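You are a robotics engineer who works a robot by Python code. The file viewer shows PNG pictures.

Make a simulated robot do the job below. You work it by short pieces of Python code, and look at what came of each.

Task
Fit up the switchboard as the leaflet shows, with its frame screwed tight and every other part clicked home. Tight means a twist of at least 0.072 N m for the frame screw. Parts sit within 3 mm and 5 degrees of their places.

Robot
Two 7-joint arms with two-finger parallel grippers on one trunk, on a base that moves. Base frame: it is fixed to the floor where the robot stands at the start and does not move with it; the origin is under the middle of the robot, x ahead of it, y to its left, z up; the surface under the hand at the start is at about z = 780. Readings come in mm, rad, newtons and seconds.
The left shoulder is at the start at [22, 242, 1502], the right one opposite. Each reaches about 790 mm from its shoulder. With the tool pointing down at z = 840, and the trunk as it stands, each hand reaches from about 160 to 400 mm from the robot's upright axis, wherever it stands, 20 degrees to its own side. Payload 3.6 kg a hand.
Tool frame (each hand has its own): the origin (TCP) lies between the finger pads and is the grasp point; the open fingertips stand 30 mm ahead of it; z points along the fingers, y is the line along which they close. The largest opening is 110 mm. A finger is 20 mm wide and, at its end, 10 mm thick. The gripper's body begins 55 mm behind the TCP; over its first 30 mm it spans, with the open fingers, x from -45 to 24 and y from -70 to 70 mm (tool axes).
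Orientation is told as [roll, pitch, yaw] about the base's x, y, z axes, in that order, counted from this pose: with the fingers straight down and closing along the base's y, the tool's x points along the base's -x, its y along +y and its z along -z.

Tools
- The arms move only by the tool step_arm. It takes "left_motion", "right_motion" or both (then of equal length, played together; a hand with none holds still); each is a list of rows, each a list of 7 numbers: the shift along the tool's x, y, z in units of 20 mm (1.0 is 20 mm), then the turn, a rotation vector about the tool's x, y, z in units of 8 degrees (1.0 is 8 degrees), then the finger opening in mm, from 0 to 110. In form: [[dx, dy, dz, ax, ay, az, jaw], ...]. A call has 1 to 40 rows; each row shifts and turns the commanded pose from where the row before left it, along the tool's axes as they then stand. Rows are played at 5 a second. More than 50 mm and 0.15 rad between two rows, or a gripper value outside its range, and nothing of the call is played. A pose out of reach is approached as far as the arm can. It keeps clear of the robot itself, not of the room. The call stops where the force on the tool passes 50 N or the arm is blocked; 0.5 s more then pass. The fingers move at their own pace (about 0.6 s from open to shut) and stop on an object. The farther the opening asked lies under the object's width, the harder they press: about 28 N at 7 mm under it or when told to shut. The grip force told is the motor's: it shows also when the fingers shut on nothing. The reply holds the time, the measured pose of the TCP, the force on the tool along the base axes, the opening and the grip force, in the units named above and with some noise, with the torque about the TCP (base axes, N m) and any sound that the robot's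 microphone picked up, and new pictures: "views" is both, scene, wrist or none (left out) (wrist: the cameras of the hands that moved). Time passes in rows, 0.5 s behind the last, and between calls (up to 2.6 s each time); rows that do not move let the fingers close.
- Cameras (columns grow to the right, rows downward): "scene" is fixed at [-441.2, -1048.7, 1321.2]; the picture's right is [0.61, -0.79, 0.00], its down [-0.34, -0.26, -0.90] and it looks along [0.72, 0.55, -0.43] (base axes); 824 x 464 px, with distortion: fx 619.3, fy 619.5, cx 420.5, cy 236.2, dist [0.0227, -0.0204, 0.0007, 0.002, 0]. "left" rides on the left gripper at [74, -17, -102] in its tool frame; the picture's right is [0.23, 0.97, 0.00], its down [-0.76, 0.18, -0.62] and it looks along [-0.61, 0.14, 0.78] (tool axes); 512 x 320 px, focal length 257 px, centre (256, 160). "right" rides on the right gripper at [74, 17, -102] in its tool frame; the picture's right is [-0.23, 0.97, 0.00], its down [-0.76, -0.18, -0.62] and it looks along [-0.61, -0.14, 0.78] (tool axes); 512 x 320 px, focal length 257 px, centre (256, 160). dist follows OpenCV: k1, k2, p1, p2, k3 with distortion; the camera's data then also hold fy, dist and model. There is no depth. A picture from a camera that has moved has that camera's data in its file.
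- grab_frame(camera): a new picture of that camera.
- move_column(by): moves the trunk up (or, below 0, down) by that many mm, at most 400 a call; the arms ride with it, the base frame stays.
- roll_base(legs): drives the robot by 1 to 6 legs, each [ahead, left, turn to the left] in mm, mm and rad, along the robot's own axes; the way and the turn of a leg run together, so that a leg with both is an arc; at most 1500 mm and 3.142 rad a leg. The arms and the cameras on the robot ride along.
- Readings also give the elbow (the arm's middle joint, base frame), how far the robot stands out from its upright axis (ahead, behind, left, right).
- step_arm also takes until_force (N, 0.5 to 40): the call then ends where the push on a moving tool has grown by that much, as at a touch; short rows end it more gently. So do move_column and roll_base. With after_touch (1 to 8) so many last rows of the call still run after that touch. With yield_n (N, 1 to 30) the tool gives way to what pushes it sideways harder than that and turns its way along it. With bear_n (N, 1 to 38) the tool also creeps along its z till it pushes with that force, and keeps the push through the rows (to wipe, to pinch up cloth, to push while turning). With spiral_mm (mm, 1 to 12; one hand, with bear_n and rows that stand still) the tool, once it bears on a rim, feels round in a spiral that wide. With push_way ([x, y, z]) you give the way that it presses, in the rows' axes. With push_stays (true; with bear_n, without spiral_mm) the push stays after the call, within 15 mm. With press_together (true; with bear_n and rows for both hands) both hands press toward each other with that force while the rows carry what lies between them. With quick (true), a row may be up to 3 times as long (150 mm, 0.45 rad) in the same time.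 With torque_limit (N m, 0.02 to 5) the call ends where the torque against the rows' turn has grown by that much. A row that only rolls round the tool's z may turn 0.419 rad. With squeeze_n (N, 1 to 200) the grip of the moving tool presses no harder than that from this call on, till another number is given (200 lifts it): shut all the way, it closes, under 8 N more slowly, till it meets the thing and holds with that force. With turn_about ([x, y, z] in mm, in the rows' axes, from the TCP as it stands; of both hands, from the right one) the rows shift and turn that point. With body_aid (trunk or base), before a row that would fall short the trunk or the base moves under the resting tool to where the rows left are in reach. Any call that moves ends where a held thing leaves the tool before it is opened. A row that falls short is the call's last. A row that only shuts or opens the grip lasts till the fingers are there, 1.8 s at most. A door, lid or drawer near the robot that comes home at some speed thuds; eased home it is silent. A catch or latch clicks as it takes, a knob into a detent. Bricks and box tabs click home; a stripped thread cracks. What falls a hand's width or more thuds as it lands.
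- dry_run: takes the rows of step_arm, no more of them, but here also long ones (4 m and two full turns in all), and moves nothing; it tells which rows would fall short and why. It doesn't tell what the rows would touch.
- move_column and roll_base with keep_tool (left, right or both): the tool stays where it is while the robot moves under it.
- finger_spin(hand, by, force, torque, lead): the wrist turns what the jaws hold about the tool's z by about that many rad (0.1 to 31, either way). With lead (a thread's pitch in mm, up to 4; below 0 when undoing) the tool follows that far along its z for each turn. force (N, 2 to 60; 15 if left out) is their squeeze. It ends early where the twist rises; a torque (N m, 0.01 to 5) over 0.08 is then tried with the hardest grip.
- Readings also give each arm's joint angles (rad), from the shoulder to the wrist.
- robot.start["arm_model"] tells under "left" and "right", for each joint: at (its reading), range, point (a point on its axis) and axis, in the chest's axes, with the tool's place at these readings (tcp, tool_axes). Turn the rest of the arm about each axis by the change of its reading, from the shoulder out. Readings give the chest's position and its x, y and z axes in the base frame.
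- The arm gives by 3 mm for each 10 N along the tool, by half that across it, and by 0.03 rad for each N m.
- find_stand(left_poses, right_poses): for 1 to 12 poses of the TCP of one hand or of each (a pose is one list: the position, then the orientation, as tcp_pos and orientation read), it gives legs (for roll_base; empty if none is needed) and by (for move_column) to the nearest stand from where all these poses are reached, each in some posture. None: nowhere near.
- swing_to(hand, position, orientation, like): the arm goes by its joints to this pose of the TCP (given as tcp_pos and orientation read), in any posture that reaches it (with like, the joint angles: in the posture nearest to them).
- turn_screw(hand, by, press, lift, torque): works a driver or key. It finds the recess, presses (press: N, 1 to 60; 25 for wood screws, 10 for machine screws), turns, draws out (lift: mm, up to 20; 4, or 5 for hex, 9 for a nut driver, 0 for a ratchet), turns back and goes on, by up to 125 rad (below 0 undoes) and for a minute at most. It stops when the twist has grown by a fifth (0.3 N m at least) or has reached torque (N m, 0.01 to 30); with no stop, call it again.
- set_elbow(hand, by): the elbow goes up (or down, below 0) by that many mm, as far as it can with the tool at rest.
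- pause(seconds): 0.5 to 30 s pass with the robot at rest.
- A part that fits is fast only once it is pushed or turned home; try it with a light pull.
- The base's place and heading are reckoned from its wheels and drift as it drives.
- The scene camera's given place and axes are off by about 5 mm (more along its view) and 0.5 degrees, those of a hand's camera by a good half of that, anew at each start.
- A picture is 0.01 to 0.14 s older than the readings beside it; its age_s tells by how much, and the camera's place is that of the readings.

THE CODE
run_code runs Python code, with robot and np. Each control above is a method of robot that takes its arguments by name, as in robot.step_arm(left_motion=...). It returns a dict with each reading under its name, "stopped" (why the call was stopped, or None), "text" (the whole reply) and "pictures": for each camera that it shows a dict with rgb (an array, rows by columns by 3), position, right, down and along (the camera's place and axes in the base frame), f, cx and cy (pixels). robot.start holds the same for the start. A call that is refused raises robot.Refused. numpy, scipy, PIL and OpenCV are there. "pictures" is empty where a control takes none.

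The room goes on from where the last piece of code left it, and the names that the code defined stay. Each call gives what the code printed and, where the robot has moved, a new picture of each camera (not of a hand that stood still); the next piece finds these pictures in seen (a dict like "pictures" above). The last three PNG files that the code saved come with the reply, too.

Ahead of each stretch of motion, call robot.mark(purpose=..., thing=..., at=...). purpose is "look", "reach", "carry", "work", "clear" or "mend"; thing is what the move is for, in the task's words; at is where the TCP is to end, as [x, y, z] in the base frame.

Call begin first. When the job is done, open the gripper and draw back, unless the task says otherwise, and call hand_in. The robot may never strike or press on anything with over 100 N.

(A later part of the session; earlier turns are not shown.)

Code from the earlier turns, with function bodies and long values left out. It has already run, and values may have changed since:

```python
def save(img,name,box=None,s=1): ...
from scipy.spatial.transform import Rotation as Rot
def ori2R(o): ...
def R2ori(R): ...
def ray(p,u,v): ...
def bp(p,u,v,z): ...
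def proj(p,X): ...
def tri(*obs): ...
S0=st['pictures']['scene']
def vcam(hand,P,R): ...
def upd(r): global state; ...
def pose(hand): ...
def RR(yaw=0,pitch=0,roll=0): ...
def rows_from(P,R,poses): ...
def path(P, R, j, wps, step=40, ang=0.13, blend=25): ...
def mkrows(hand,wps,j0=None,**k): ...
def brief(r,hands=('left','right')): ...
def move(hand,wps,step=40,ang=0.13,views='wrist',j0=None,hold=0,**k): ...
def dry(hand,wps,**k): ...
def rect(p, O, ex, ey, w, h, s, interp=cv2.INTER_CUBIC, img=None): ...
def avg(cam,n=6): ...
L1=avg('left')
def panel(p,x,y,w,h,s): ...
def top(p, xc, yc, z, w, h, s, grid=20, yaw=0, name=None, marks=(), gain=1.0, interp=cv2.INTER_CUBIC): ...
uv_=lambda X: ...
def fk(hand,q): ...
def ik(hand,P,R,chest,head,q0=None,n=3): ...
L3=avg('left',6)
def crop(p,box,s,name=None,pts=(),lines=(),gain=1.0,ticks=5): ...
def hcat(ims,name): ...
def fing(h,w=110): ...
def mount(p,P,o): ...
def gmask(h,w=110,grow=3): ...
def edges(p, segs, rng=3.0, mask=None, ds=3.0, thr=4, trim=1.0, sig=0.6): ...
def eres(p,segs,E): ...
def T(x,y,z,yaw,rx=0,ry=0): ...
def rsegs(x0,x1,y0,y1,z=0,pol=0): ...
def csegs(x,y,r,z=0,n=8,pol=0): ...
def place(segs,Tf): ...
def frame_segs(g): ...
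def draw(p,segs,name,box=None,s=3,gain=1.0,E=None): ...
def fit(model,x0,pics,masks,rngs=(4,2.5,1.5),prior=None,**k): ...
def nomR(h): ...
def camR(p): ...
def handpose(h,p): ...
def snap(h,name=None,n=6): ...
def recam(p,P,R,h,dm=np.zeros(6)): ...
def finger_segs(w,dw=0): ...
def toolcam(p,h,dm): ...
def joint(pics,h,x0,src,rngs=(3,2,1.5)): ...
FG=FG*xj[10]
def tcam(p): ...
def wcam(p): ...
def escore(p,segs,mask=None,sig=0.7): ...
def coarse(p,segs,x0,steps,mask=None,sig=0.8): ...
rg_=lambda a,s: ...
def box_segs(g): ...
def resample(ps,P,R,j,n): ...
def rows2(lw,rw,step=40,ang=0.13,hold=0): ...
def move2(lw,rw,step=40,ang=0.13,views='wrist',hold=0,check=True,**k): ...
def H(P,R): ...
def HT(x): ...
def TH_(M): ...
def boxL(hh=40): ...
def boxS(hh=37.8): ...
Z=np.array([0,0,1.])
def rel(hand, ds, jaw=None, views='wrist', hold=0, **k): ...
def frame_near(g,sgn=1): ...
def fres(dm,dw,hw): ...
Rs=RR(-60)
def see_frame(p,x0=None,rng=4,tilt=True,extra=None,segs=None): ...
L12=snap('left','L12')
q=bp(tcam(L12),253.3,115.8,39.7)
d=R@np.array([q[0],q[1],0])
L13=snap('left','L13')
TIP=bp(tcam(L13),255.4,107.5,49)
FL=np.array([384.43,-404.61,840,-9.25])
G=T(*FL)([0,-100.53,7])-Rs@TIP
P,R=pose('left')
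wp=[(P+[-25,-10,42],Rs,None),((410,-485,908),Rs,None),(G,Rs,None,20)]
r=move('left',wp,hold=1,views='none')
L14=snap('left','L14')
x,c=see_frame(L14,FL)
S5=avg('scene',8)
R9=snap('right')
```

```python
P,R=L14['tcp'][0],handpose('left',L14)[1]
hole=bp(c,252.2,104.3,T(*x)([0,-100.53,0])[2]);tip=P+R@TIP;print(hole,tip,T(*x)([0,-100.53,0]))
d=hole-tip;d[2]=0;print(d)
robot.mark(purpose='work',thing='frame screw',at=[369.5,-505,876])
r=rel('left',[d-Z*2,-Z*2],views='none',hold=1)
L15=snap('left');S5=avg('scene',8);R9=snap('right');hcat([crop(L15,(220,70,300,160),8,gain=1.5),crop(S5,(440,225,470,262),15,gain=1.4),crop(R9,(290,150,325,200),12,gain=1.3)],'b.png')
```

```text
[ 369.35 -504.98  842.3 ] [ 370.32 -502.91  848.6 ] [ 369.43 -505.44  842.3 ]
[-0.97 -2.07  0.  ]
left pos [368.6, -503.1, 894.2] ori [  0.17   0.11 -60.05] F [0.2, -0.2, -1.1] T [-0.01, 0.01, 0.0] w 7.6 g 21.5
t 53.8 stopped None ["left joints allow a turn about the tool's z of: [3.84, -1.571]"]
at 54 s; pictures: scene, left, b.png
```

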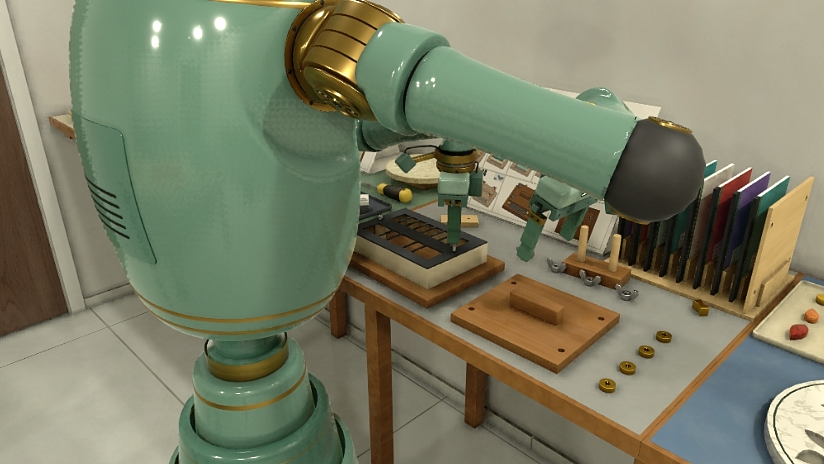

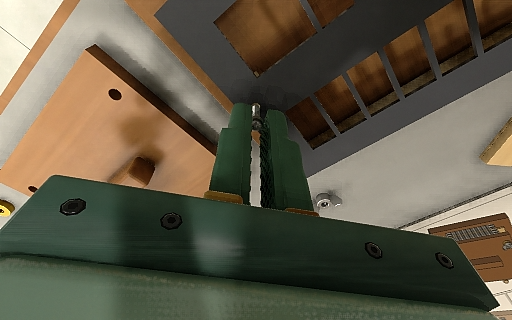

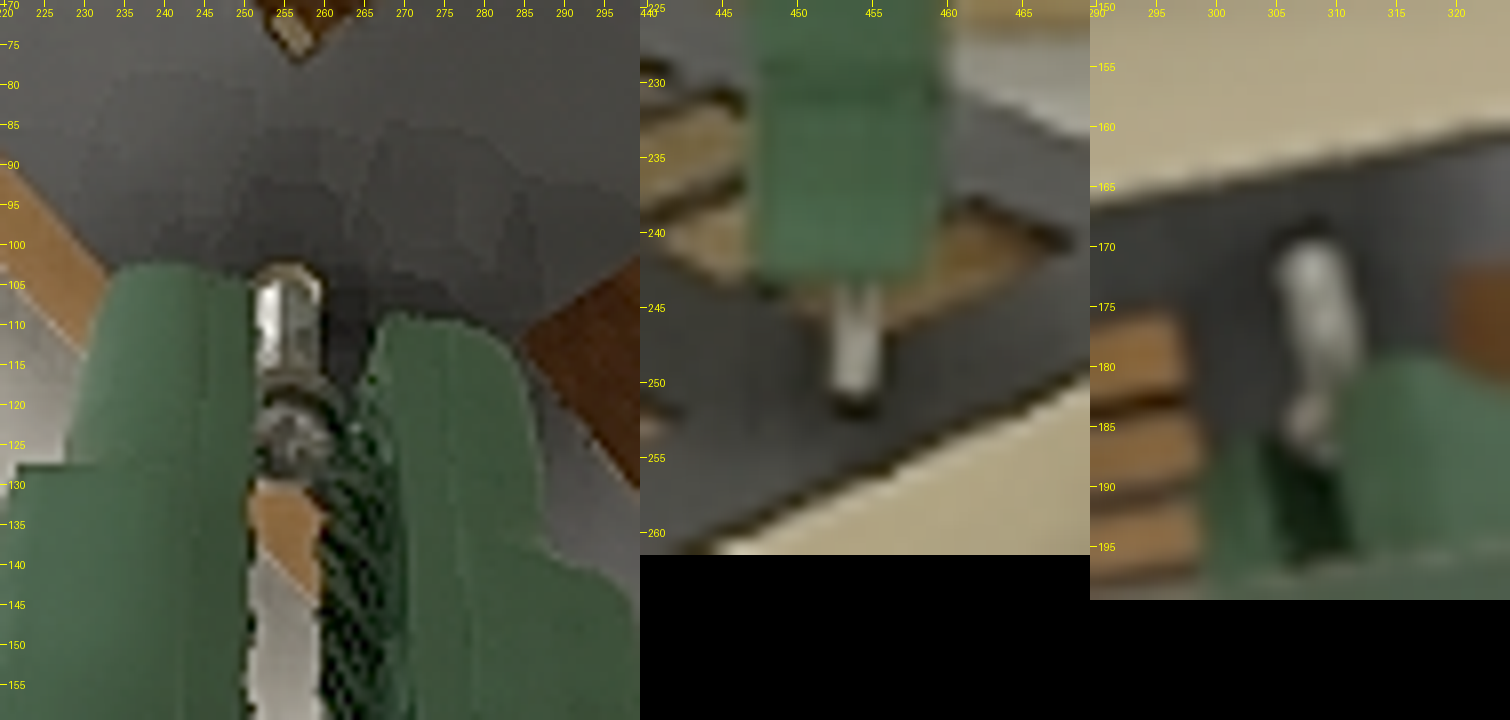

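```python
r=rel('left',[-Z*1.5,-Z*1.5,-Z*2,-Z*3,-Z*3,-Z*3]+[-Z*1.4]*4,until_force=3,views='none')
L15=snap('left');S5=avg('scene',8);R9=snap('right');hcat([crop(L15,(220,70,300,160),8,gain=1.5),crop(S5,(440,225,470,262),15,gain=1.4),crop(R9,(290,150,325,200),12,gain=1.3)],'b.png')
```

```text
left pos [367.9, -504.4, 887.7] ori [  0.17   0.06 -60.05] F [0.6, -1.9, 1.8] T [-0.05, -0.01, -0.01] w 7.6 g 21.5
t 55.3 stopped stopped in row 5 (left hand): the force on the tool changed by as much as was asked; the commanded pose now lies on the row's line, as far along as the tool got ["left joints allow a turn about the tool's z of: [4.538, -1.571]", "stopped in row 5 (left hand): the force on the tool changed by as much as was asked; the commanded pose now lies on the row's line, as far along as the tool got"]
at 55 s; pictures: scene, left, b.png
```

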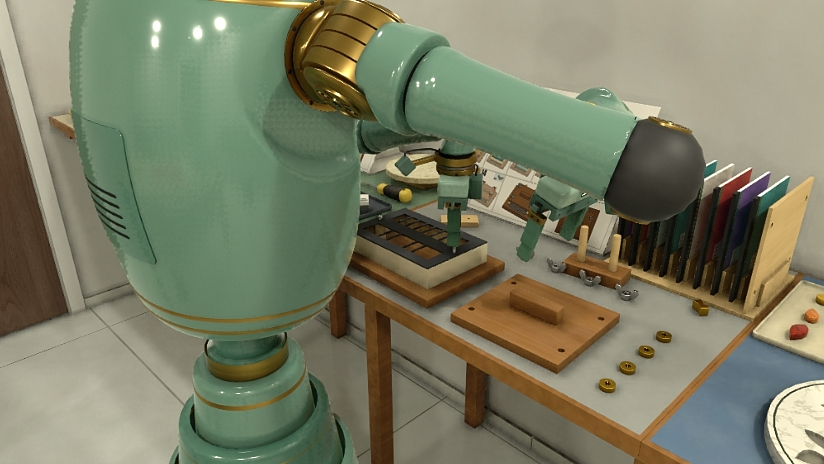

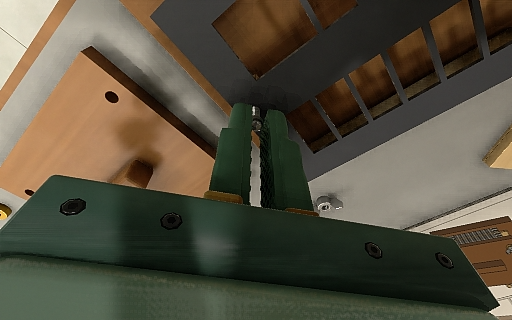

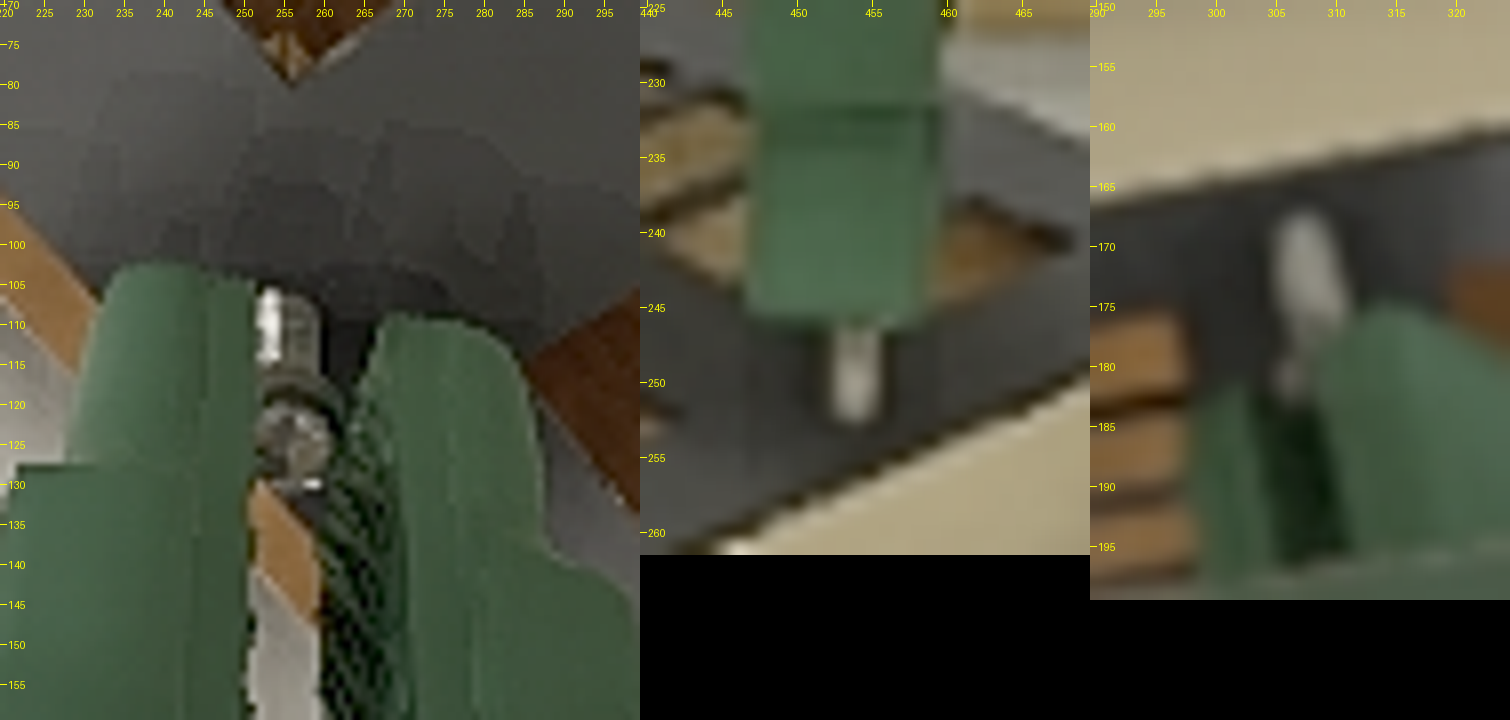

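```python
r=rel('left',[np.array([.15,-.7,.2])]+[-Z*1.2]*2+[-Z*2]*3+[-Z*1.3]*4,until_force=4,views='none')
L15=snap('left');S5=avg('scene',8);R9=snap('right');hcat([crop(L15,(220,70,300,160),8,gain=1.5),crop(S5,(440,225,470,262),15,gain=1.4),crop(R9,(290,150,325,200),12,gain=1.3)],'b.png')
```

```text
left pos [368.5, -505.2, 876.5] ori [  0.17   0.06 -60.05] F [0.4, 0.1, 0.4] T [0.04, 0.04, 0.02] w 7.6 g 21.1
t 58.0 stopped stopped in row 10 (left hand): the force on the tool changed by as much as was asked; the commanded pose now lies on the row's line, as far along as the tool got ["left joints allow a turn about the tool's z of: [4.363, -1.571]", "stopped in row 10 (left hand): the force on the tool changed by as much as was asked; the commanded pose now lies on the row's line, as far along as the tool got"]
at 58 s; pictures: scene, left, b.png
```

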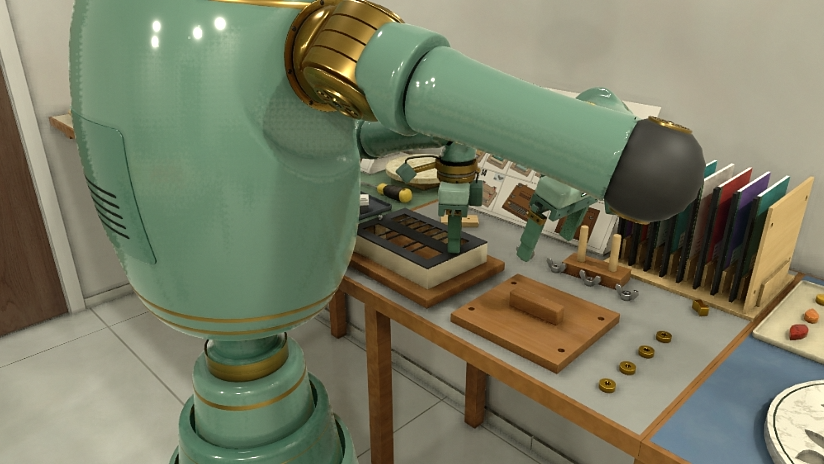

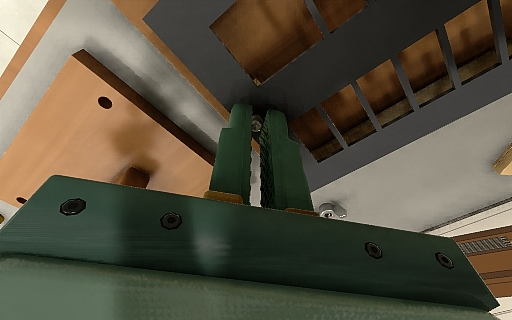

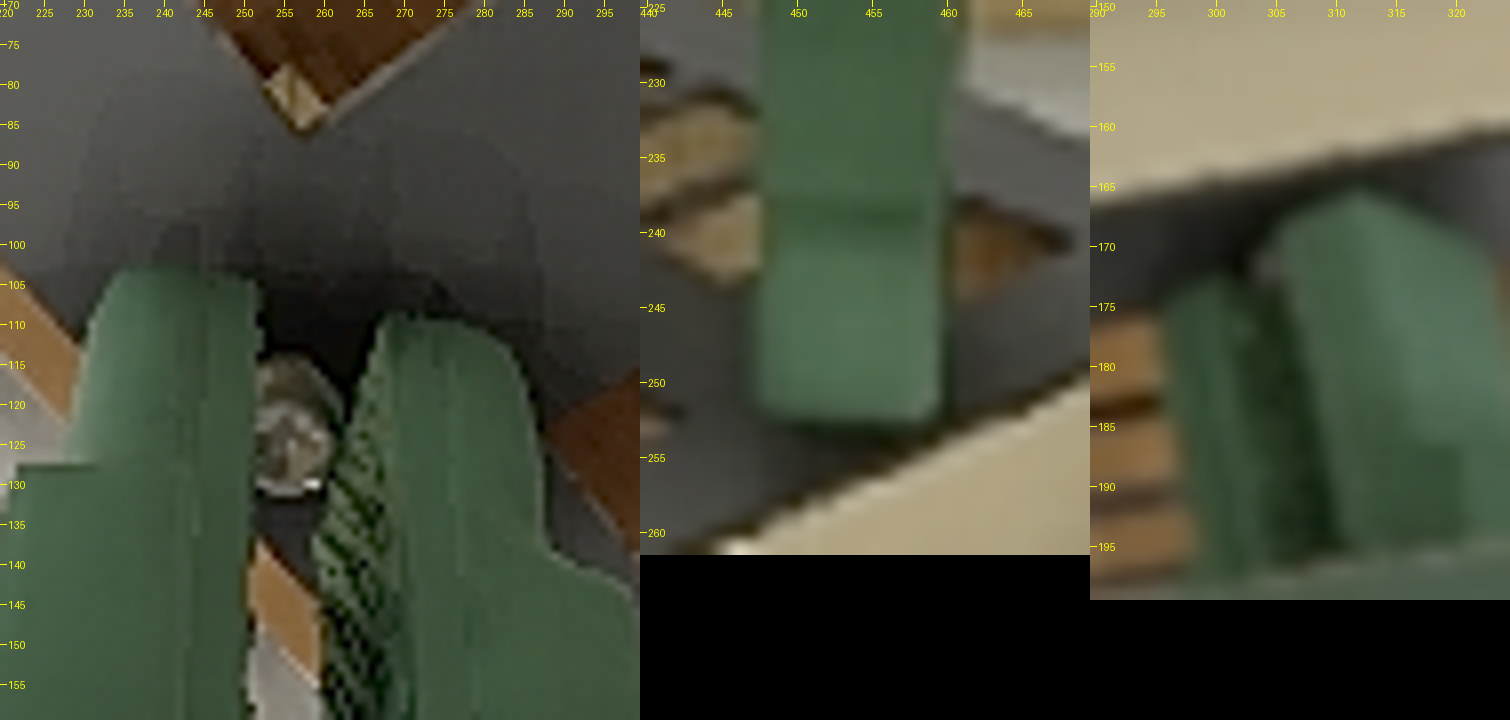

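```python
L1.update(hand='left',tcp=(np.array([569.3,173.8,999.3]),None),w=110)
top(wcam(L3),660,-130,820,260,200,4,name='a.png');top(wcam(L1),720,-120,820,260,260,4,name='b.png')
top(wcam(L3),625,-110,796,240,80,6,name='c.png')
print(tri((S0,385,167),(wcam(L3),283,208)))
```

```text
(array([738.79, -34.8 , 791.04]), [10.2, 10.2])
at 58 s; pictures: a.png, b.png, c.png
```

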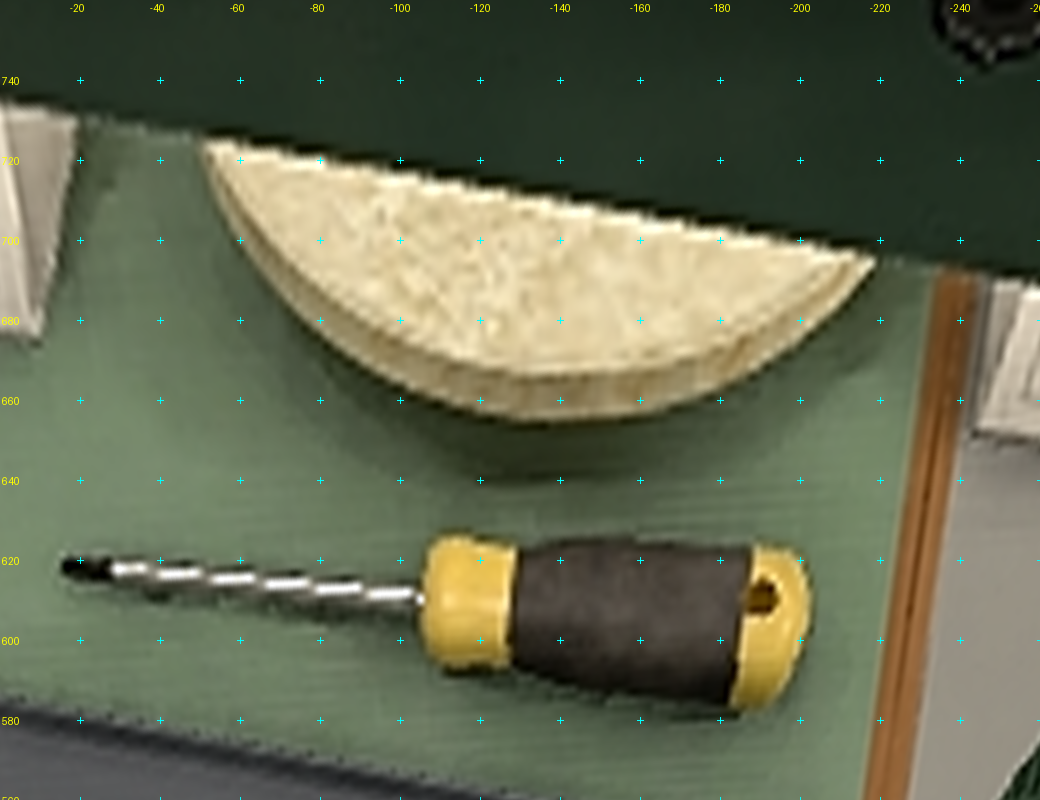

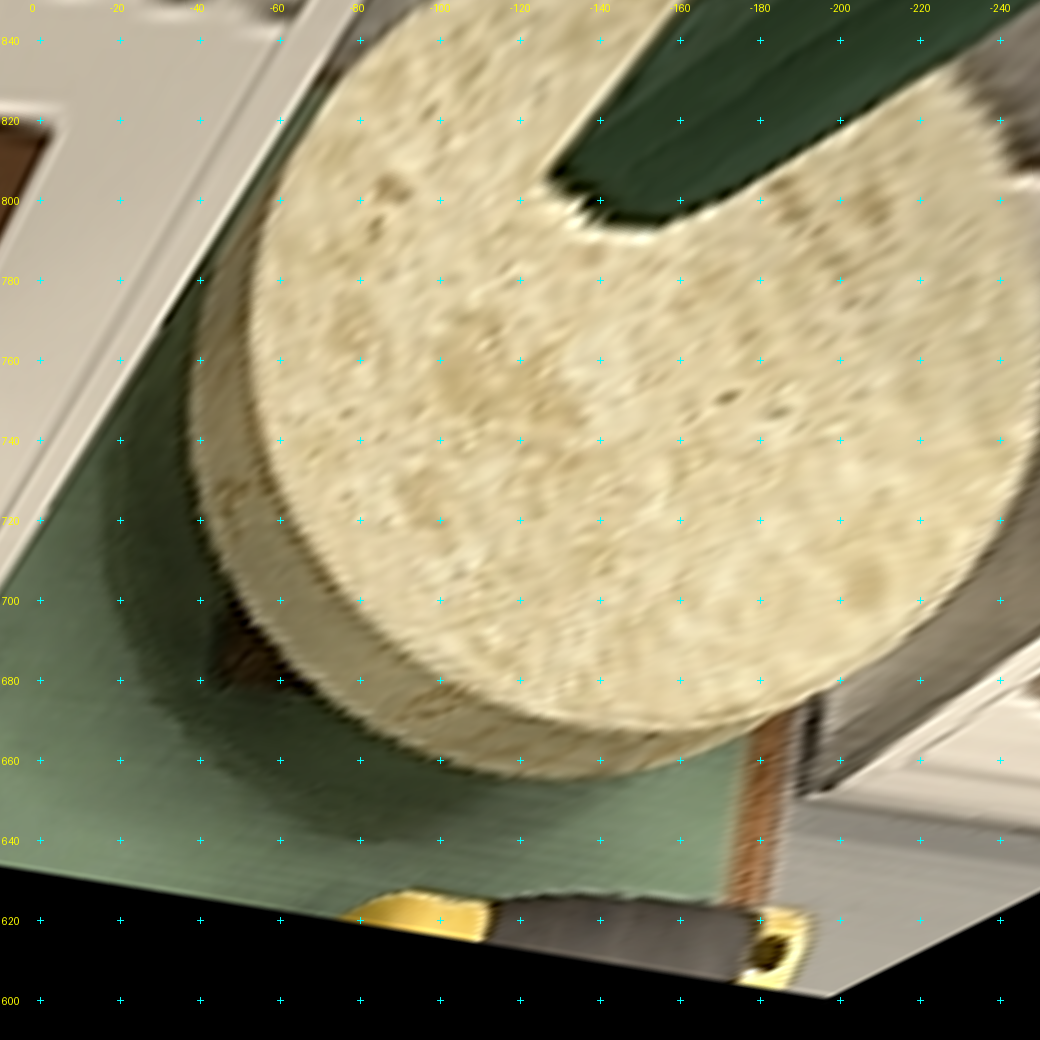

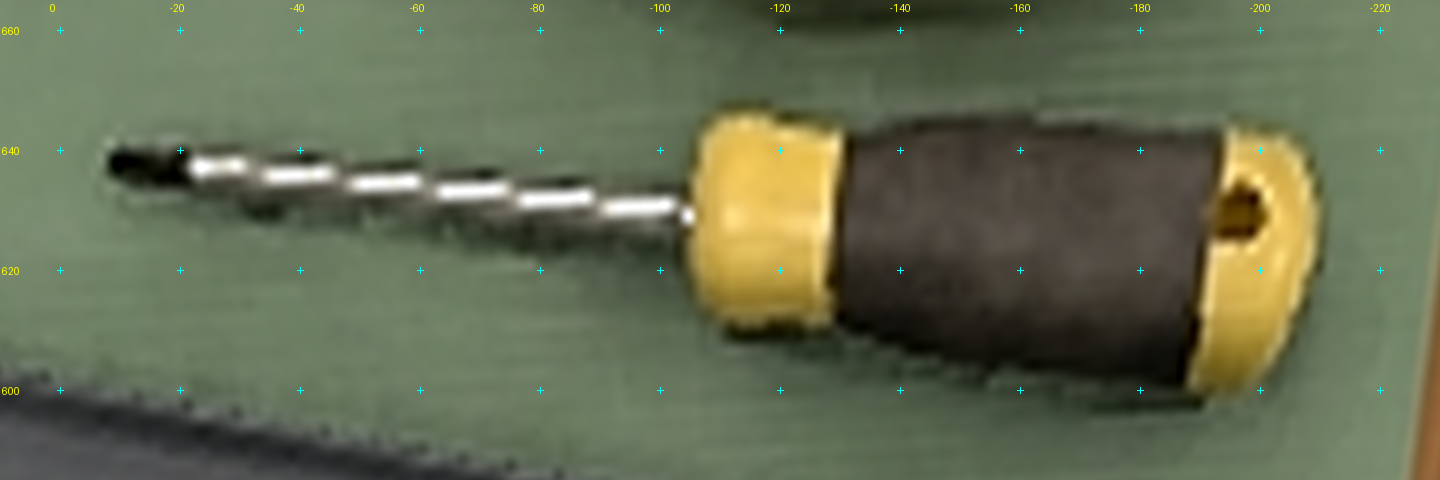

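```python
robot.mark(purpose='clear',thing='frame screw',at=[368,-505,900])
r=rel('left',[Z*0],jaw=22,views='none')
robot.mark(purpose='reach',thing='screwdriver',at=[627.5,-121,815])
P,R=pose('left');Rd=RR(-95.3)
r=move('left',[(P+[0,0,15],Rs,22,15),((400,-465,912),RR(-63),30),((595,-165,905),RR(-92),42),((627,-121,862),Rd,42,25)],hold=1,views='none')
L16=snap('left','L16');top(wcam(L16),627,-130,797,200,110,7,name='a.png',grid=10)
```

```text
left pos [368.3, -504.1, 876.9] ori [  0.17   0.11 -60.05] F [-0.5, 0.0, 0.6] T [0.04, 0.02, -0.03] w 21.4 g 0.0
t 58.6 stopped None ["left joints allow a turn about the tool's z of: [4.363, -1.571]"]
left pos [627.5, -119.4, 861.5] ori [  0.06   0.06 -95.28] F [0.4, -0.2, 0.7] T [-0.05, -0.01, 0.01] w 41.9 g 0.2
t 62.3 stopped None ["left joints allow a turn about the tool's z of: [2.618, -3.316]"]
at 62 s; pictures: scene, left, a.png
```

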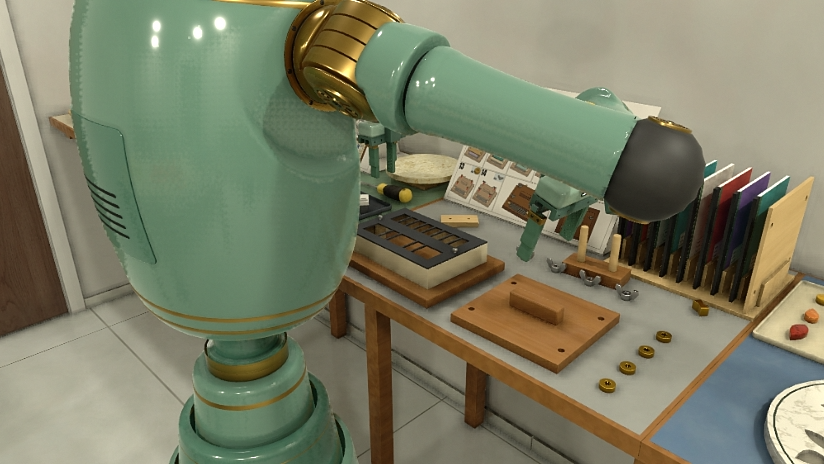

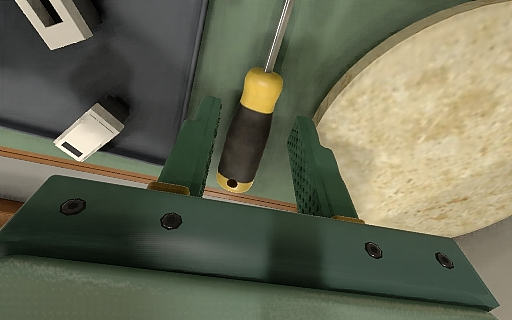

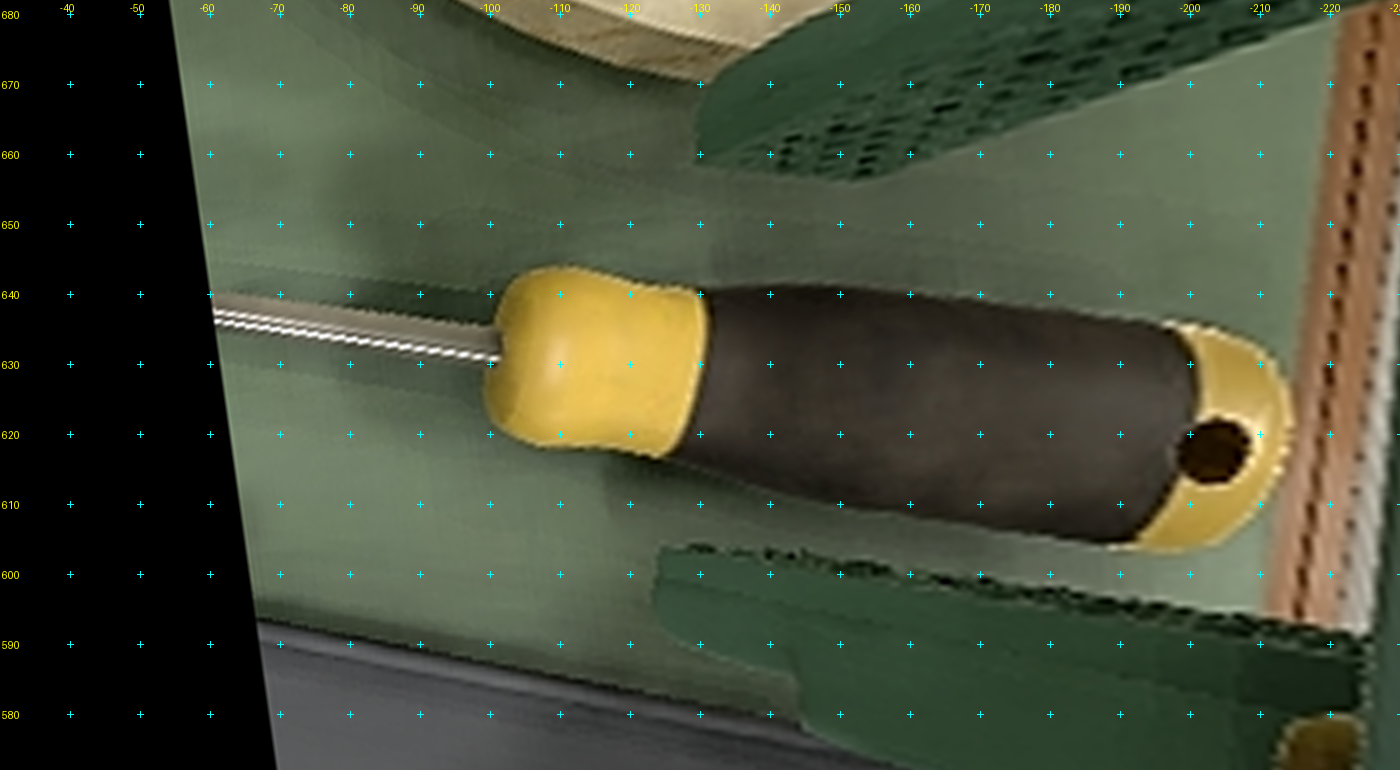

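```python
Rd=RR(-97.6)
r=move('left',[((629.8,-120.5,835),Rd,38,15),((629.8,-120.5,815.5),Rd,38,10)],until_force=4,views='none');assert not r['stopped']
r=rel('left',[Z*0],jaw=0,squeeze_n=200,views='none')
PD=pose('left');L17=snap('left','L17');S5=avg('scene',6)
hcat([crop(L17,(200,0,330,220),4,gain=1.3),crop(S5,(350,160,420,210),12,gain=1.2)],'a.png')
```

```text
left pos [632.5, -122.7, 813.3] ori [ -0.06  -0.23 -97.69] F [0.5, -0.9, 0.0] T [0.0, 0.01, 0.03] w 37.3 g 0.1
t 64.6 stopped None ["left joints allow a turn about the tool's z of: [2.443, -4.538]"]
left pos [632.8, -122.6, 813.7] ori [ -0.06  -0.23 -97.69] F [0.1, -1.5, 0.2] T [-0.03, -0.04, 0.0] w 26.6 g 28.5
t 65.2 stopped None ["left joints allow a turn about the tool's z of: [2.443, -4.538]"]
at 65 s; pictures: scene, left, a.png
```

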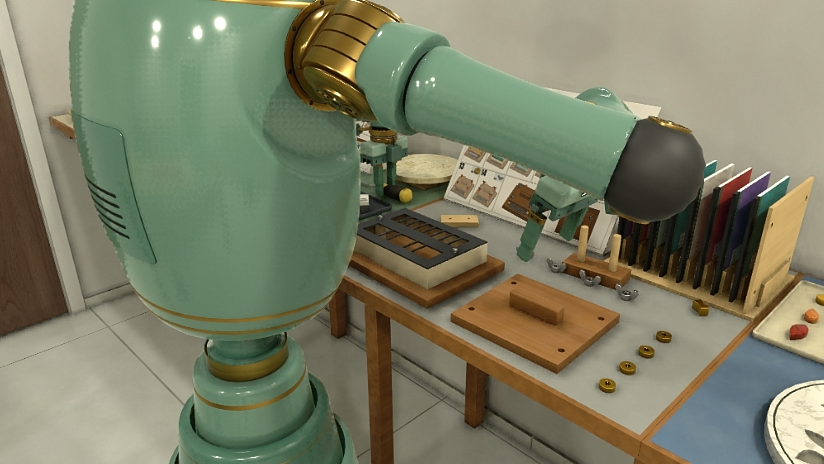

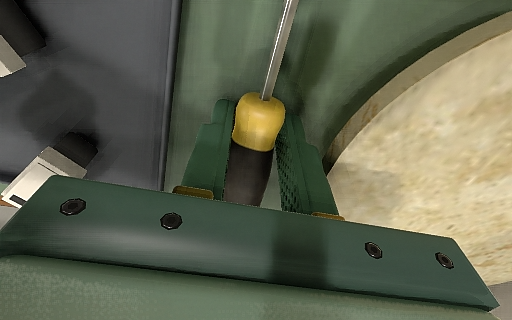

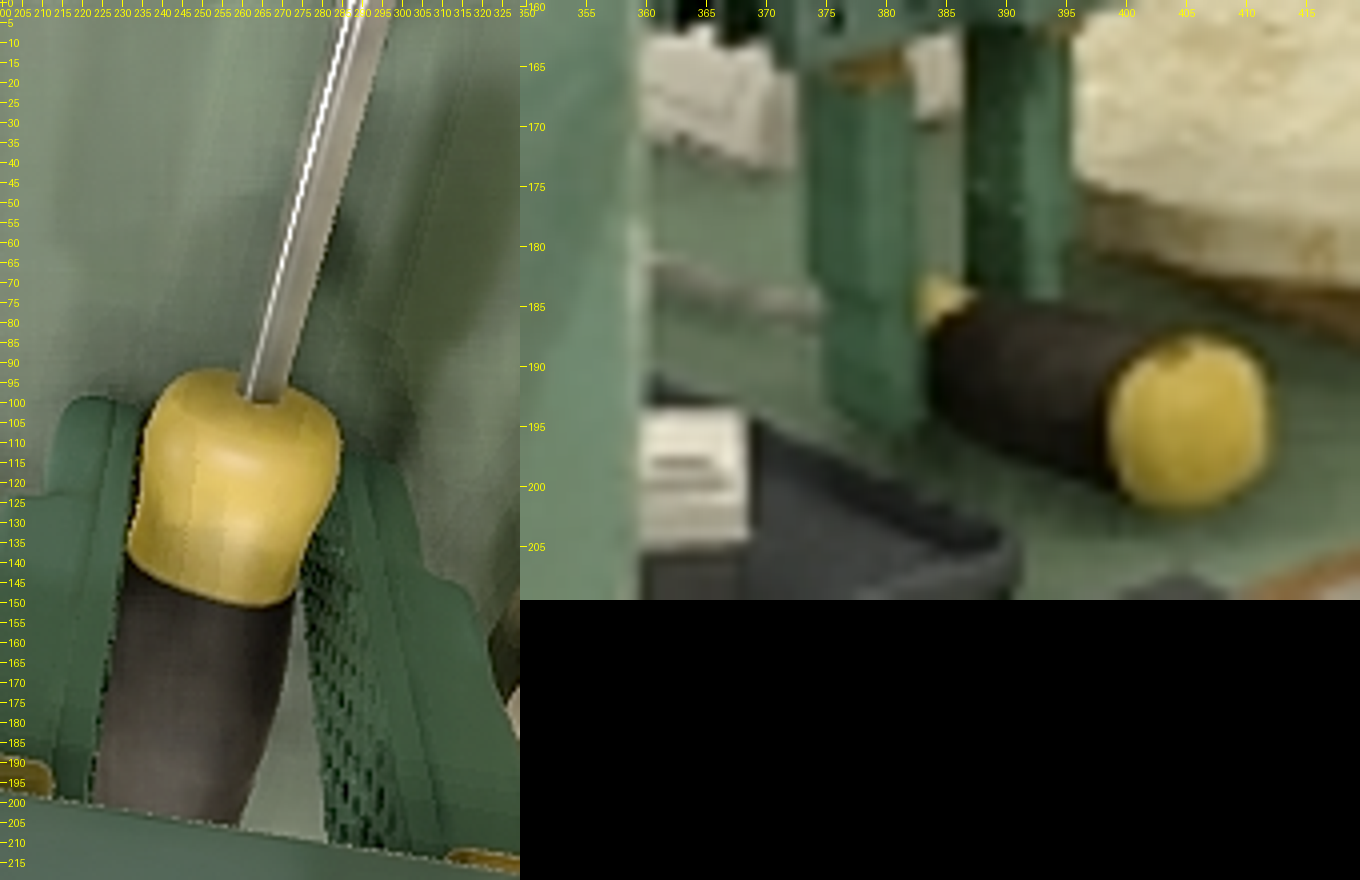

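```python
DLo=np.array([0,0,20.]);DLd=np.array([np.cos(np.radians(2.)),0,np.sin(np.radians(2.))])
PLh=np.array([440,-330,1000.]);RLh=RR(-99.3,-43)
Do=PLh+RLh@DLo;Dd=RLh@DLd;RRh=RR(80.7,-45);print(Dd,RRh[:,2])
PRg=Do-Dd*50;PRp=PRg-Dd*75
P,R=pose('left');Pr,Rr=pose('right')
robot.mark(purpose='carry',thing='screwdriver',at=[float(v) for v in PLh])
r=rel('left',[Z*6,Z*14,Z*20],views='none')
P,R=pose('left')
lw=[(P+[-15,-10,45],RR(-98,-3),None),((540,-220,975),RR(-99,-22),None),(PLh,RLh,None)]
rw=[((380,-640,990),RR(80.5,-28),70),((390,-520,1075),RR(80.7,-43),52),(PRp,RRh,50,20)]
r=move2(lw,rw,hold=1)
print(r['left_elbow'],r['right_elbow'],r['left_joint angles'],r['right_joint angles'])
R10=snap('right','R10');L18=snap('left','L18');S6=avg('scene',6)
hcat([crop(R10,(180,20,340,200),5,gain=1.3),crop(L18,(200,0,330,220),4,gain=1.3)],'a.png')
```

```text
[ 0.11  0.7  -0.71] [ 0.11  0.7  -0.71]
left pos [629.9, -122.8, 854.7] ori [ -0.06  -0.23 -97.69] F [0.2, 0.1, -1.2] T [0.04, -0.02, -0.02] w 26.4 g 28.2
t 66.2 stopped None ["left joints allow a turn about the tool's z of: [2.443, -4.538]"]
left pos [438.8, -329.1, 1000.4] ori [  0.17 -43.03 -99.52] F [0.3, 0.3, -0.2] T [0.02, 0.03, -0.06] w 26.4 g 27.9
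right pos [421.7, -431.5, 1073.8] ori [ -0.11 -44.81  80.67] F [1.0, 0.2, -0.7] T [0.01, 0.01, -0.01] w 50.0 g 0.0
t 69.0 stopped None ["left joints allow a turn about the tool's z of: [3.491, -2.967]", "right joints allow a turn about the tool's z of: [4.014, -3.316]"]
[323.9, -8.9, 973.6] [269.9, -804.1, 1113.9] [0.607, 0.463, -0.478, 2.176, 1.929, -1.995, 0.15] [1.248, 0.696, -1.059, 2.162, 1.963, -1.379, 0.15]
at 69 s; pictures: scene, right, left, a.png
```

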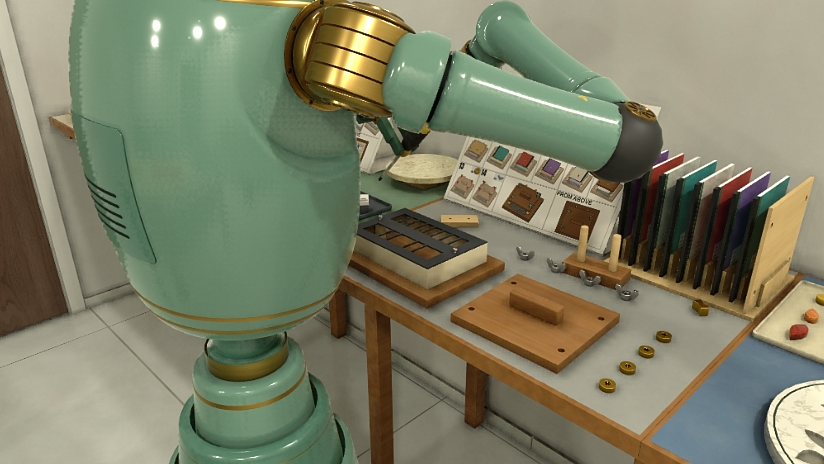

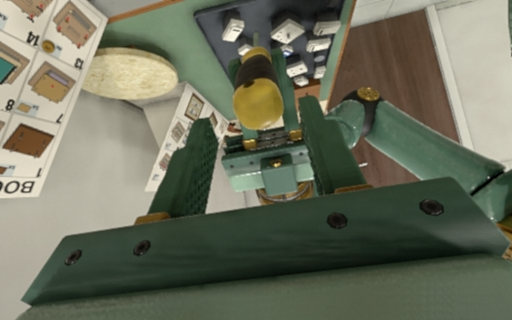

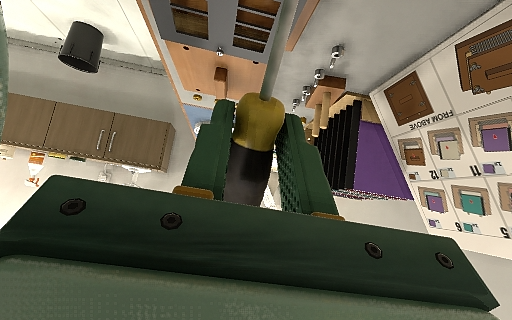

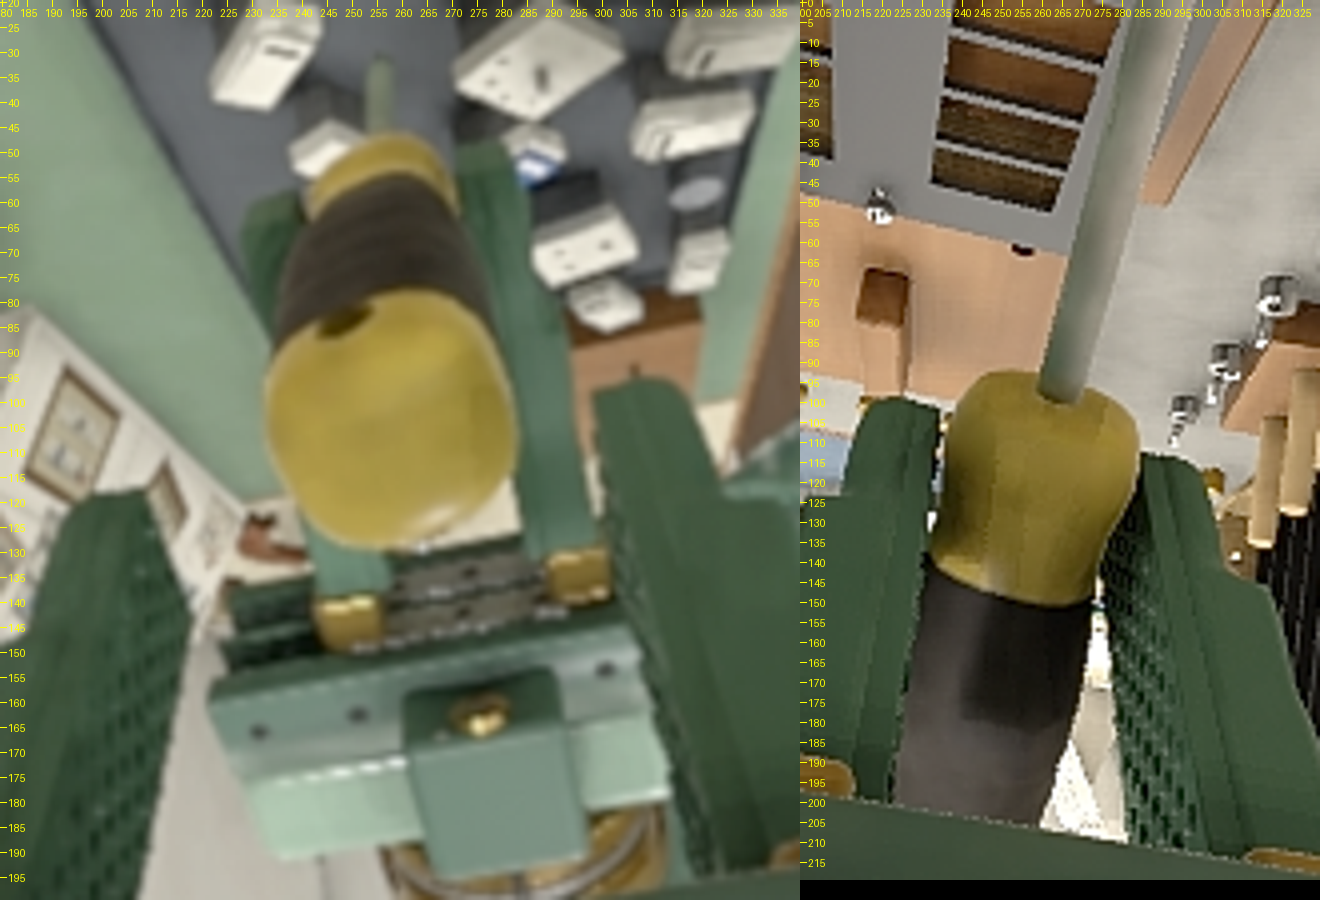

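```python
PROF=[(-88,0),(-87,6),(-84,11),(-79,14.3),(-70,15.3),(-30,14.8),(-15,13.2),(-5,11.8),(3,11.9),(10,12.8),(15,11.5),(18,8),(19,2.6),(100,2.6),(108,2.6),(113,.6)]
def rings(o,d,prof=PROF):
    a=np.cross(d,[0,1,0.01] if abs(d[1])<.6 else [1,0,0]);a/=np.linalg.norm(a);b=np.cross(d,a);t=np.linspace(0,2*np.pi,25)
    return [o+d*s+r*(np.outer(np.cos(t),a)+np.outer(np.sin(t),b)) for s,r in prof]
Pl,Rl=pose('left');Pr,Rr=pose('right')
o=Rr.T@(Pl+Rl@DLo-Pr);d=Rr.T@Rl@DLd;print(o,d*100)
tc=tcam(R10)
hcat([crop(R10,(215,15,300,140),8,lines=[proj(tc,q) for q in rings(o,d)],gain=1.5),crop(L18,(215,0,310,205),5,lines=[proj(tcam(L18),q) for q in rings(DLo,DLd)],gain=1.3)],'a.png')
crop(wcam(L16),(200,0,310,200),5,'b.png',lines=[proj(wcam(L16),q) for q in rings(np.array([629.8,-120.5,794]),RR(-97.6)@DLd)])
```

```text
[ -1.95  -0.04 125.99] [ -0.29  -0.05 100.  ]
at 69 s; pictures: a.png, b.png
```

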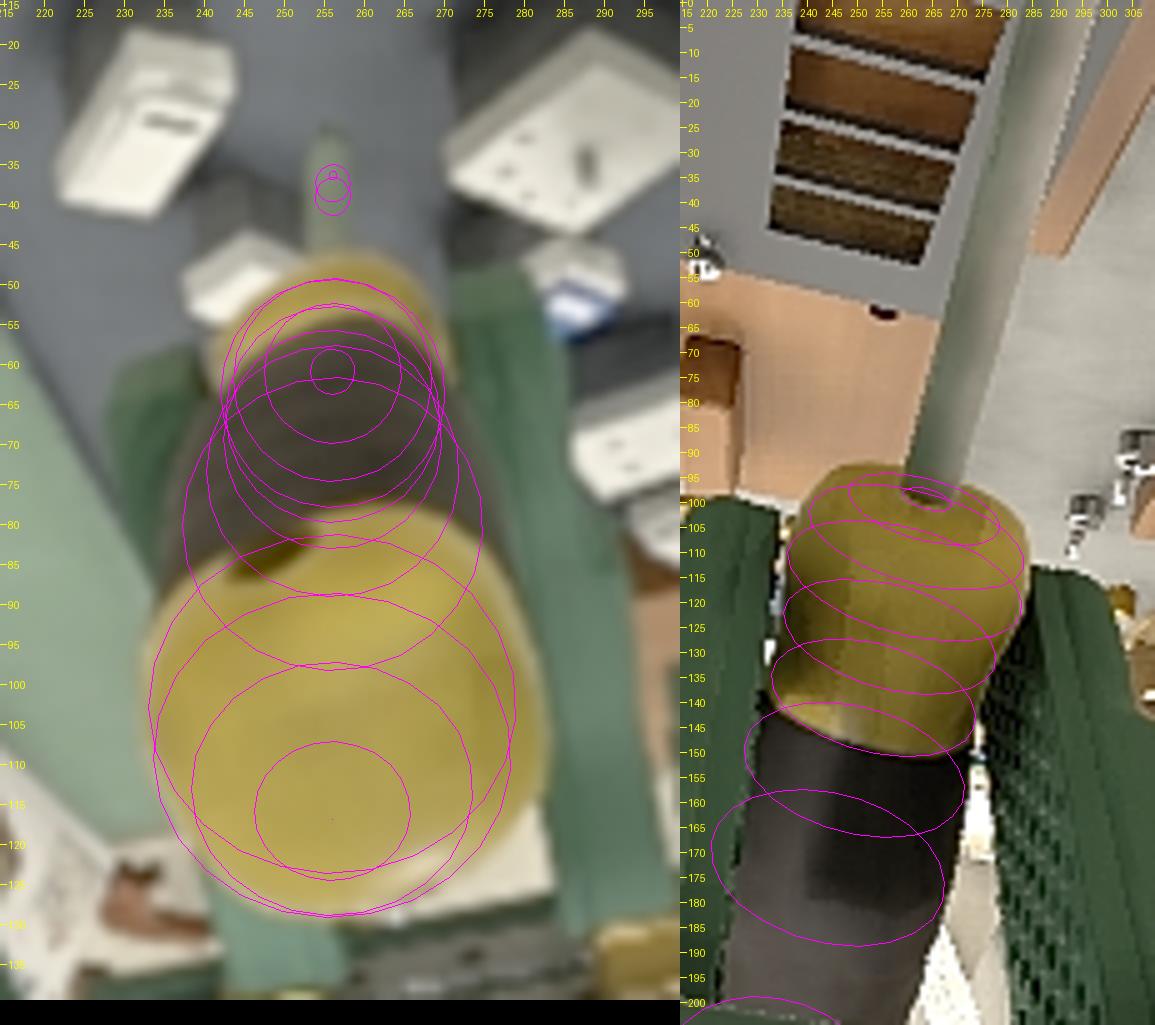

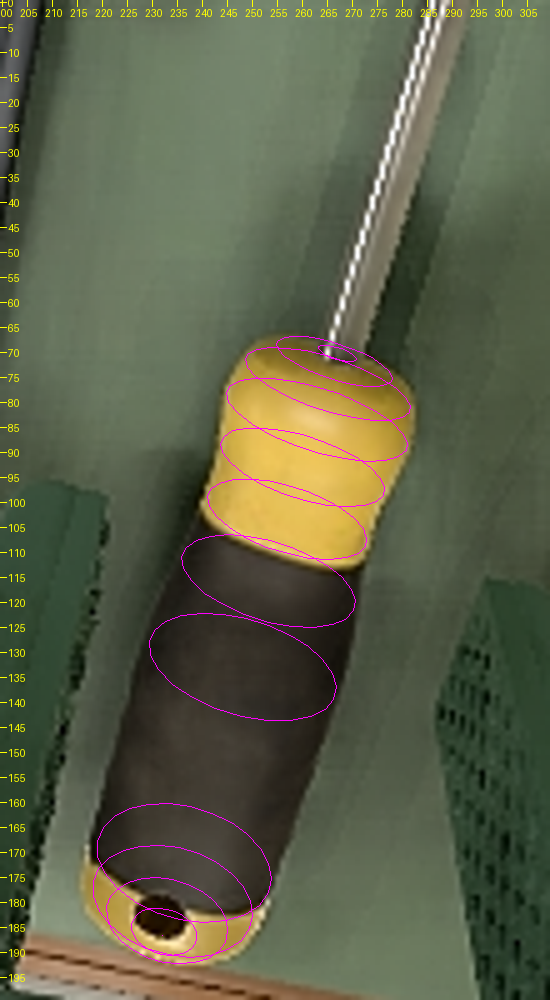

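```python
Pr,Rr=pose('right');Rn=Rr@Rot.from_euler('xy',[.5,1.0],degrees=True).as_matrix()
G=Pr+Rr@np.array([.1,.85,76])
robot.mark(purpose='reach',thing='screwdriver',at=[float(v) for v in G])
r=move('right',[(G-Rn[:,2]*50,Rn,48,14),(G,Rn,48,14)],until_force=5,views='none');assert not r['stopped']
R11=snap('right','R11')
r=rel('right',[Z*0],jaw=0,squeeze_n=200,views='none');brief(r,('left',))
R12=snap('right','R12')
pr=[(s,r_*1.05) for s,r_ in PROF];tc=tcam(R12)
hcat([crop(R11,(190,0,330,220),4,gain=1.4),crop(R12,(190,0,330,220),4,lines=[proj(tc,q) for q in rings(np.array([0,0,50.]),np.array([0,0,1.]),pr)],gain=1.4)],'a.png')
```

```text
right pos [430.9, -380.0, 1019.8] ori [ -0.17 -44.06  80.27] F [0.2, -0.2, -0.6] T [0.01, -0.03, 0.03] w 48.2 g 0.1
t 72.5 stopped None ["right joints allow a turn about the tool's z of: [2.793, -3.142]"]
right pos [430.9, -379.5, 1019.5] ori [ -0.17 -44.06  80.16] F [0.5, -1.5, 0.9] T [0.0, 0.01, 0.01] w 32.9 g 28.1
t 73.0 stopped None ["right joints allow a turn about the tool's z of: [2.793, -3.142]"]
left pos [439.8, -330.5, 999.2] ori [  0.23 -42.97 -99.58] F [-0.6, 2.2, -1.4] T [0.0, 0.01, -0.05] w 26.4 g 28.1
t 73.0 stopped None ["right joints allow a turn about the tool's z of: [2.793, -3.142]"]
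at 73 s; pictures: scene, right, a.png
```

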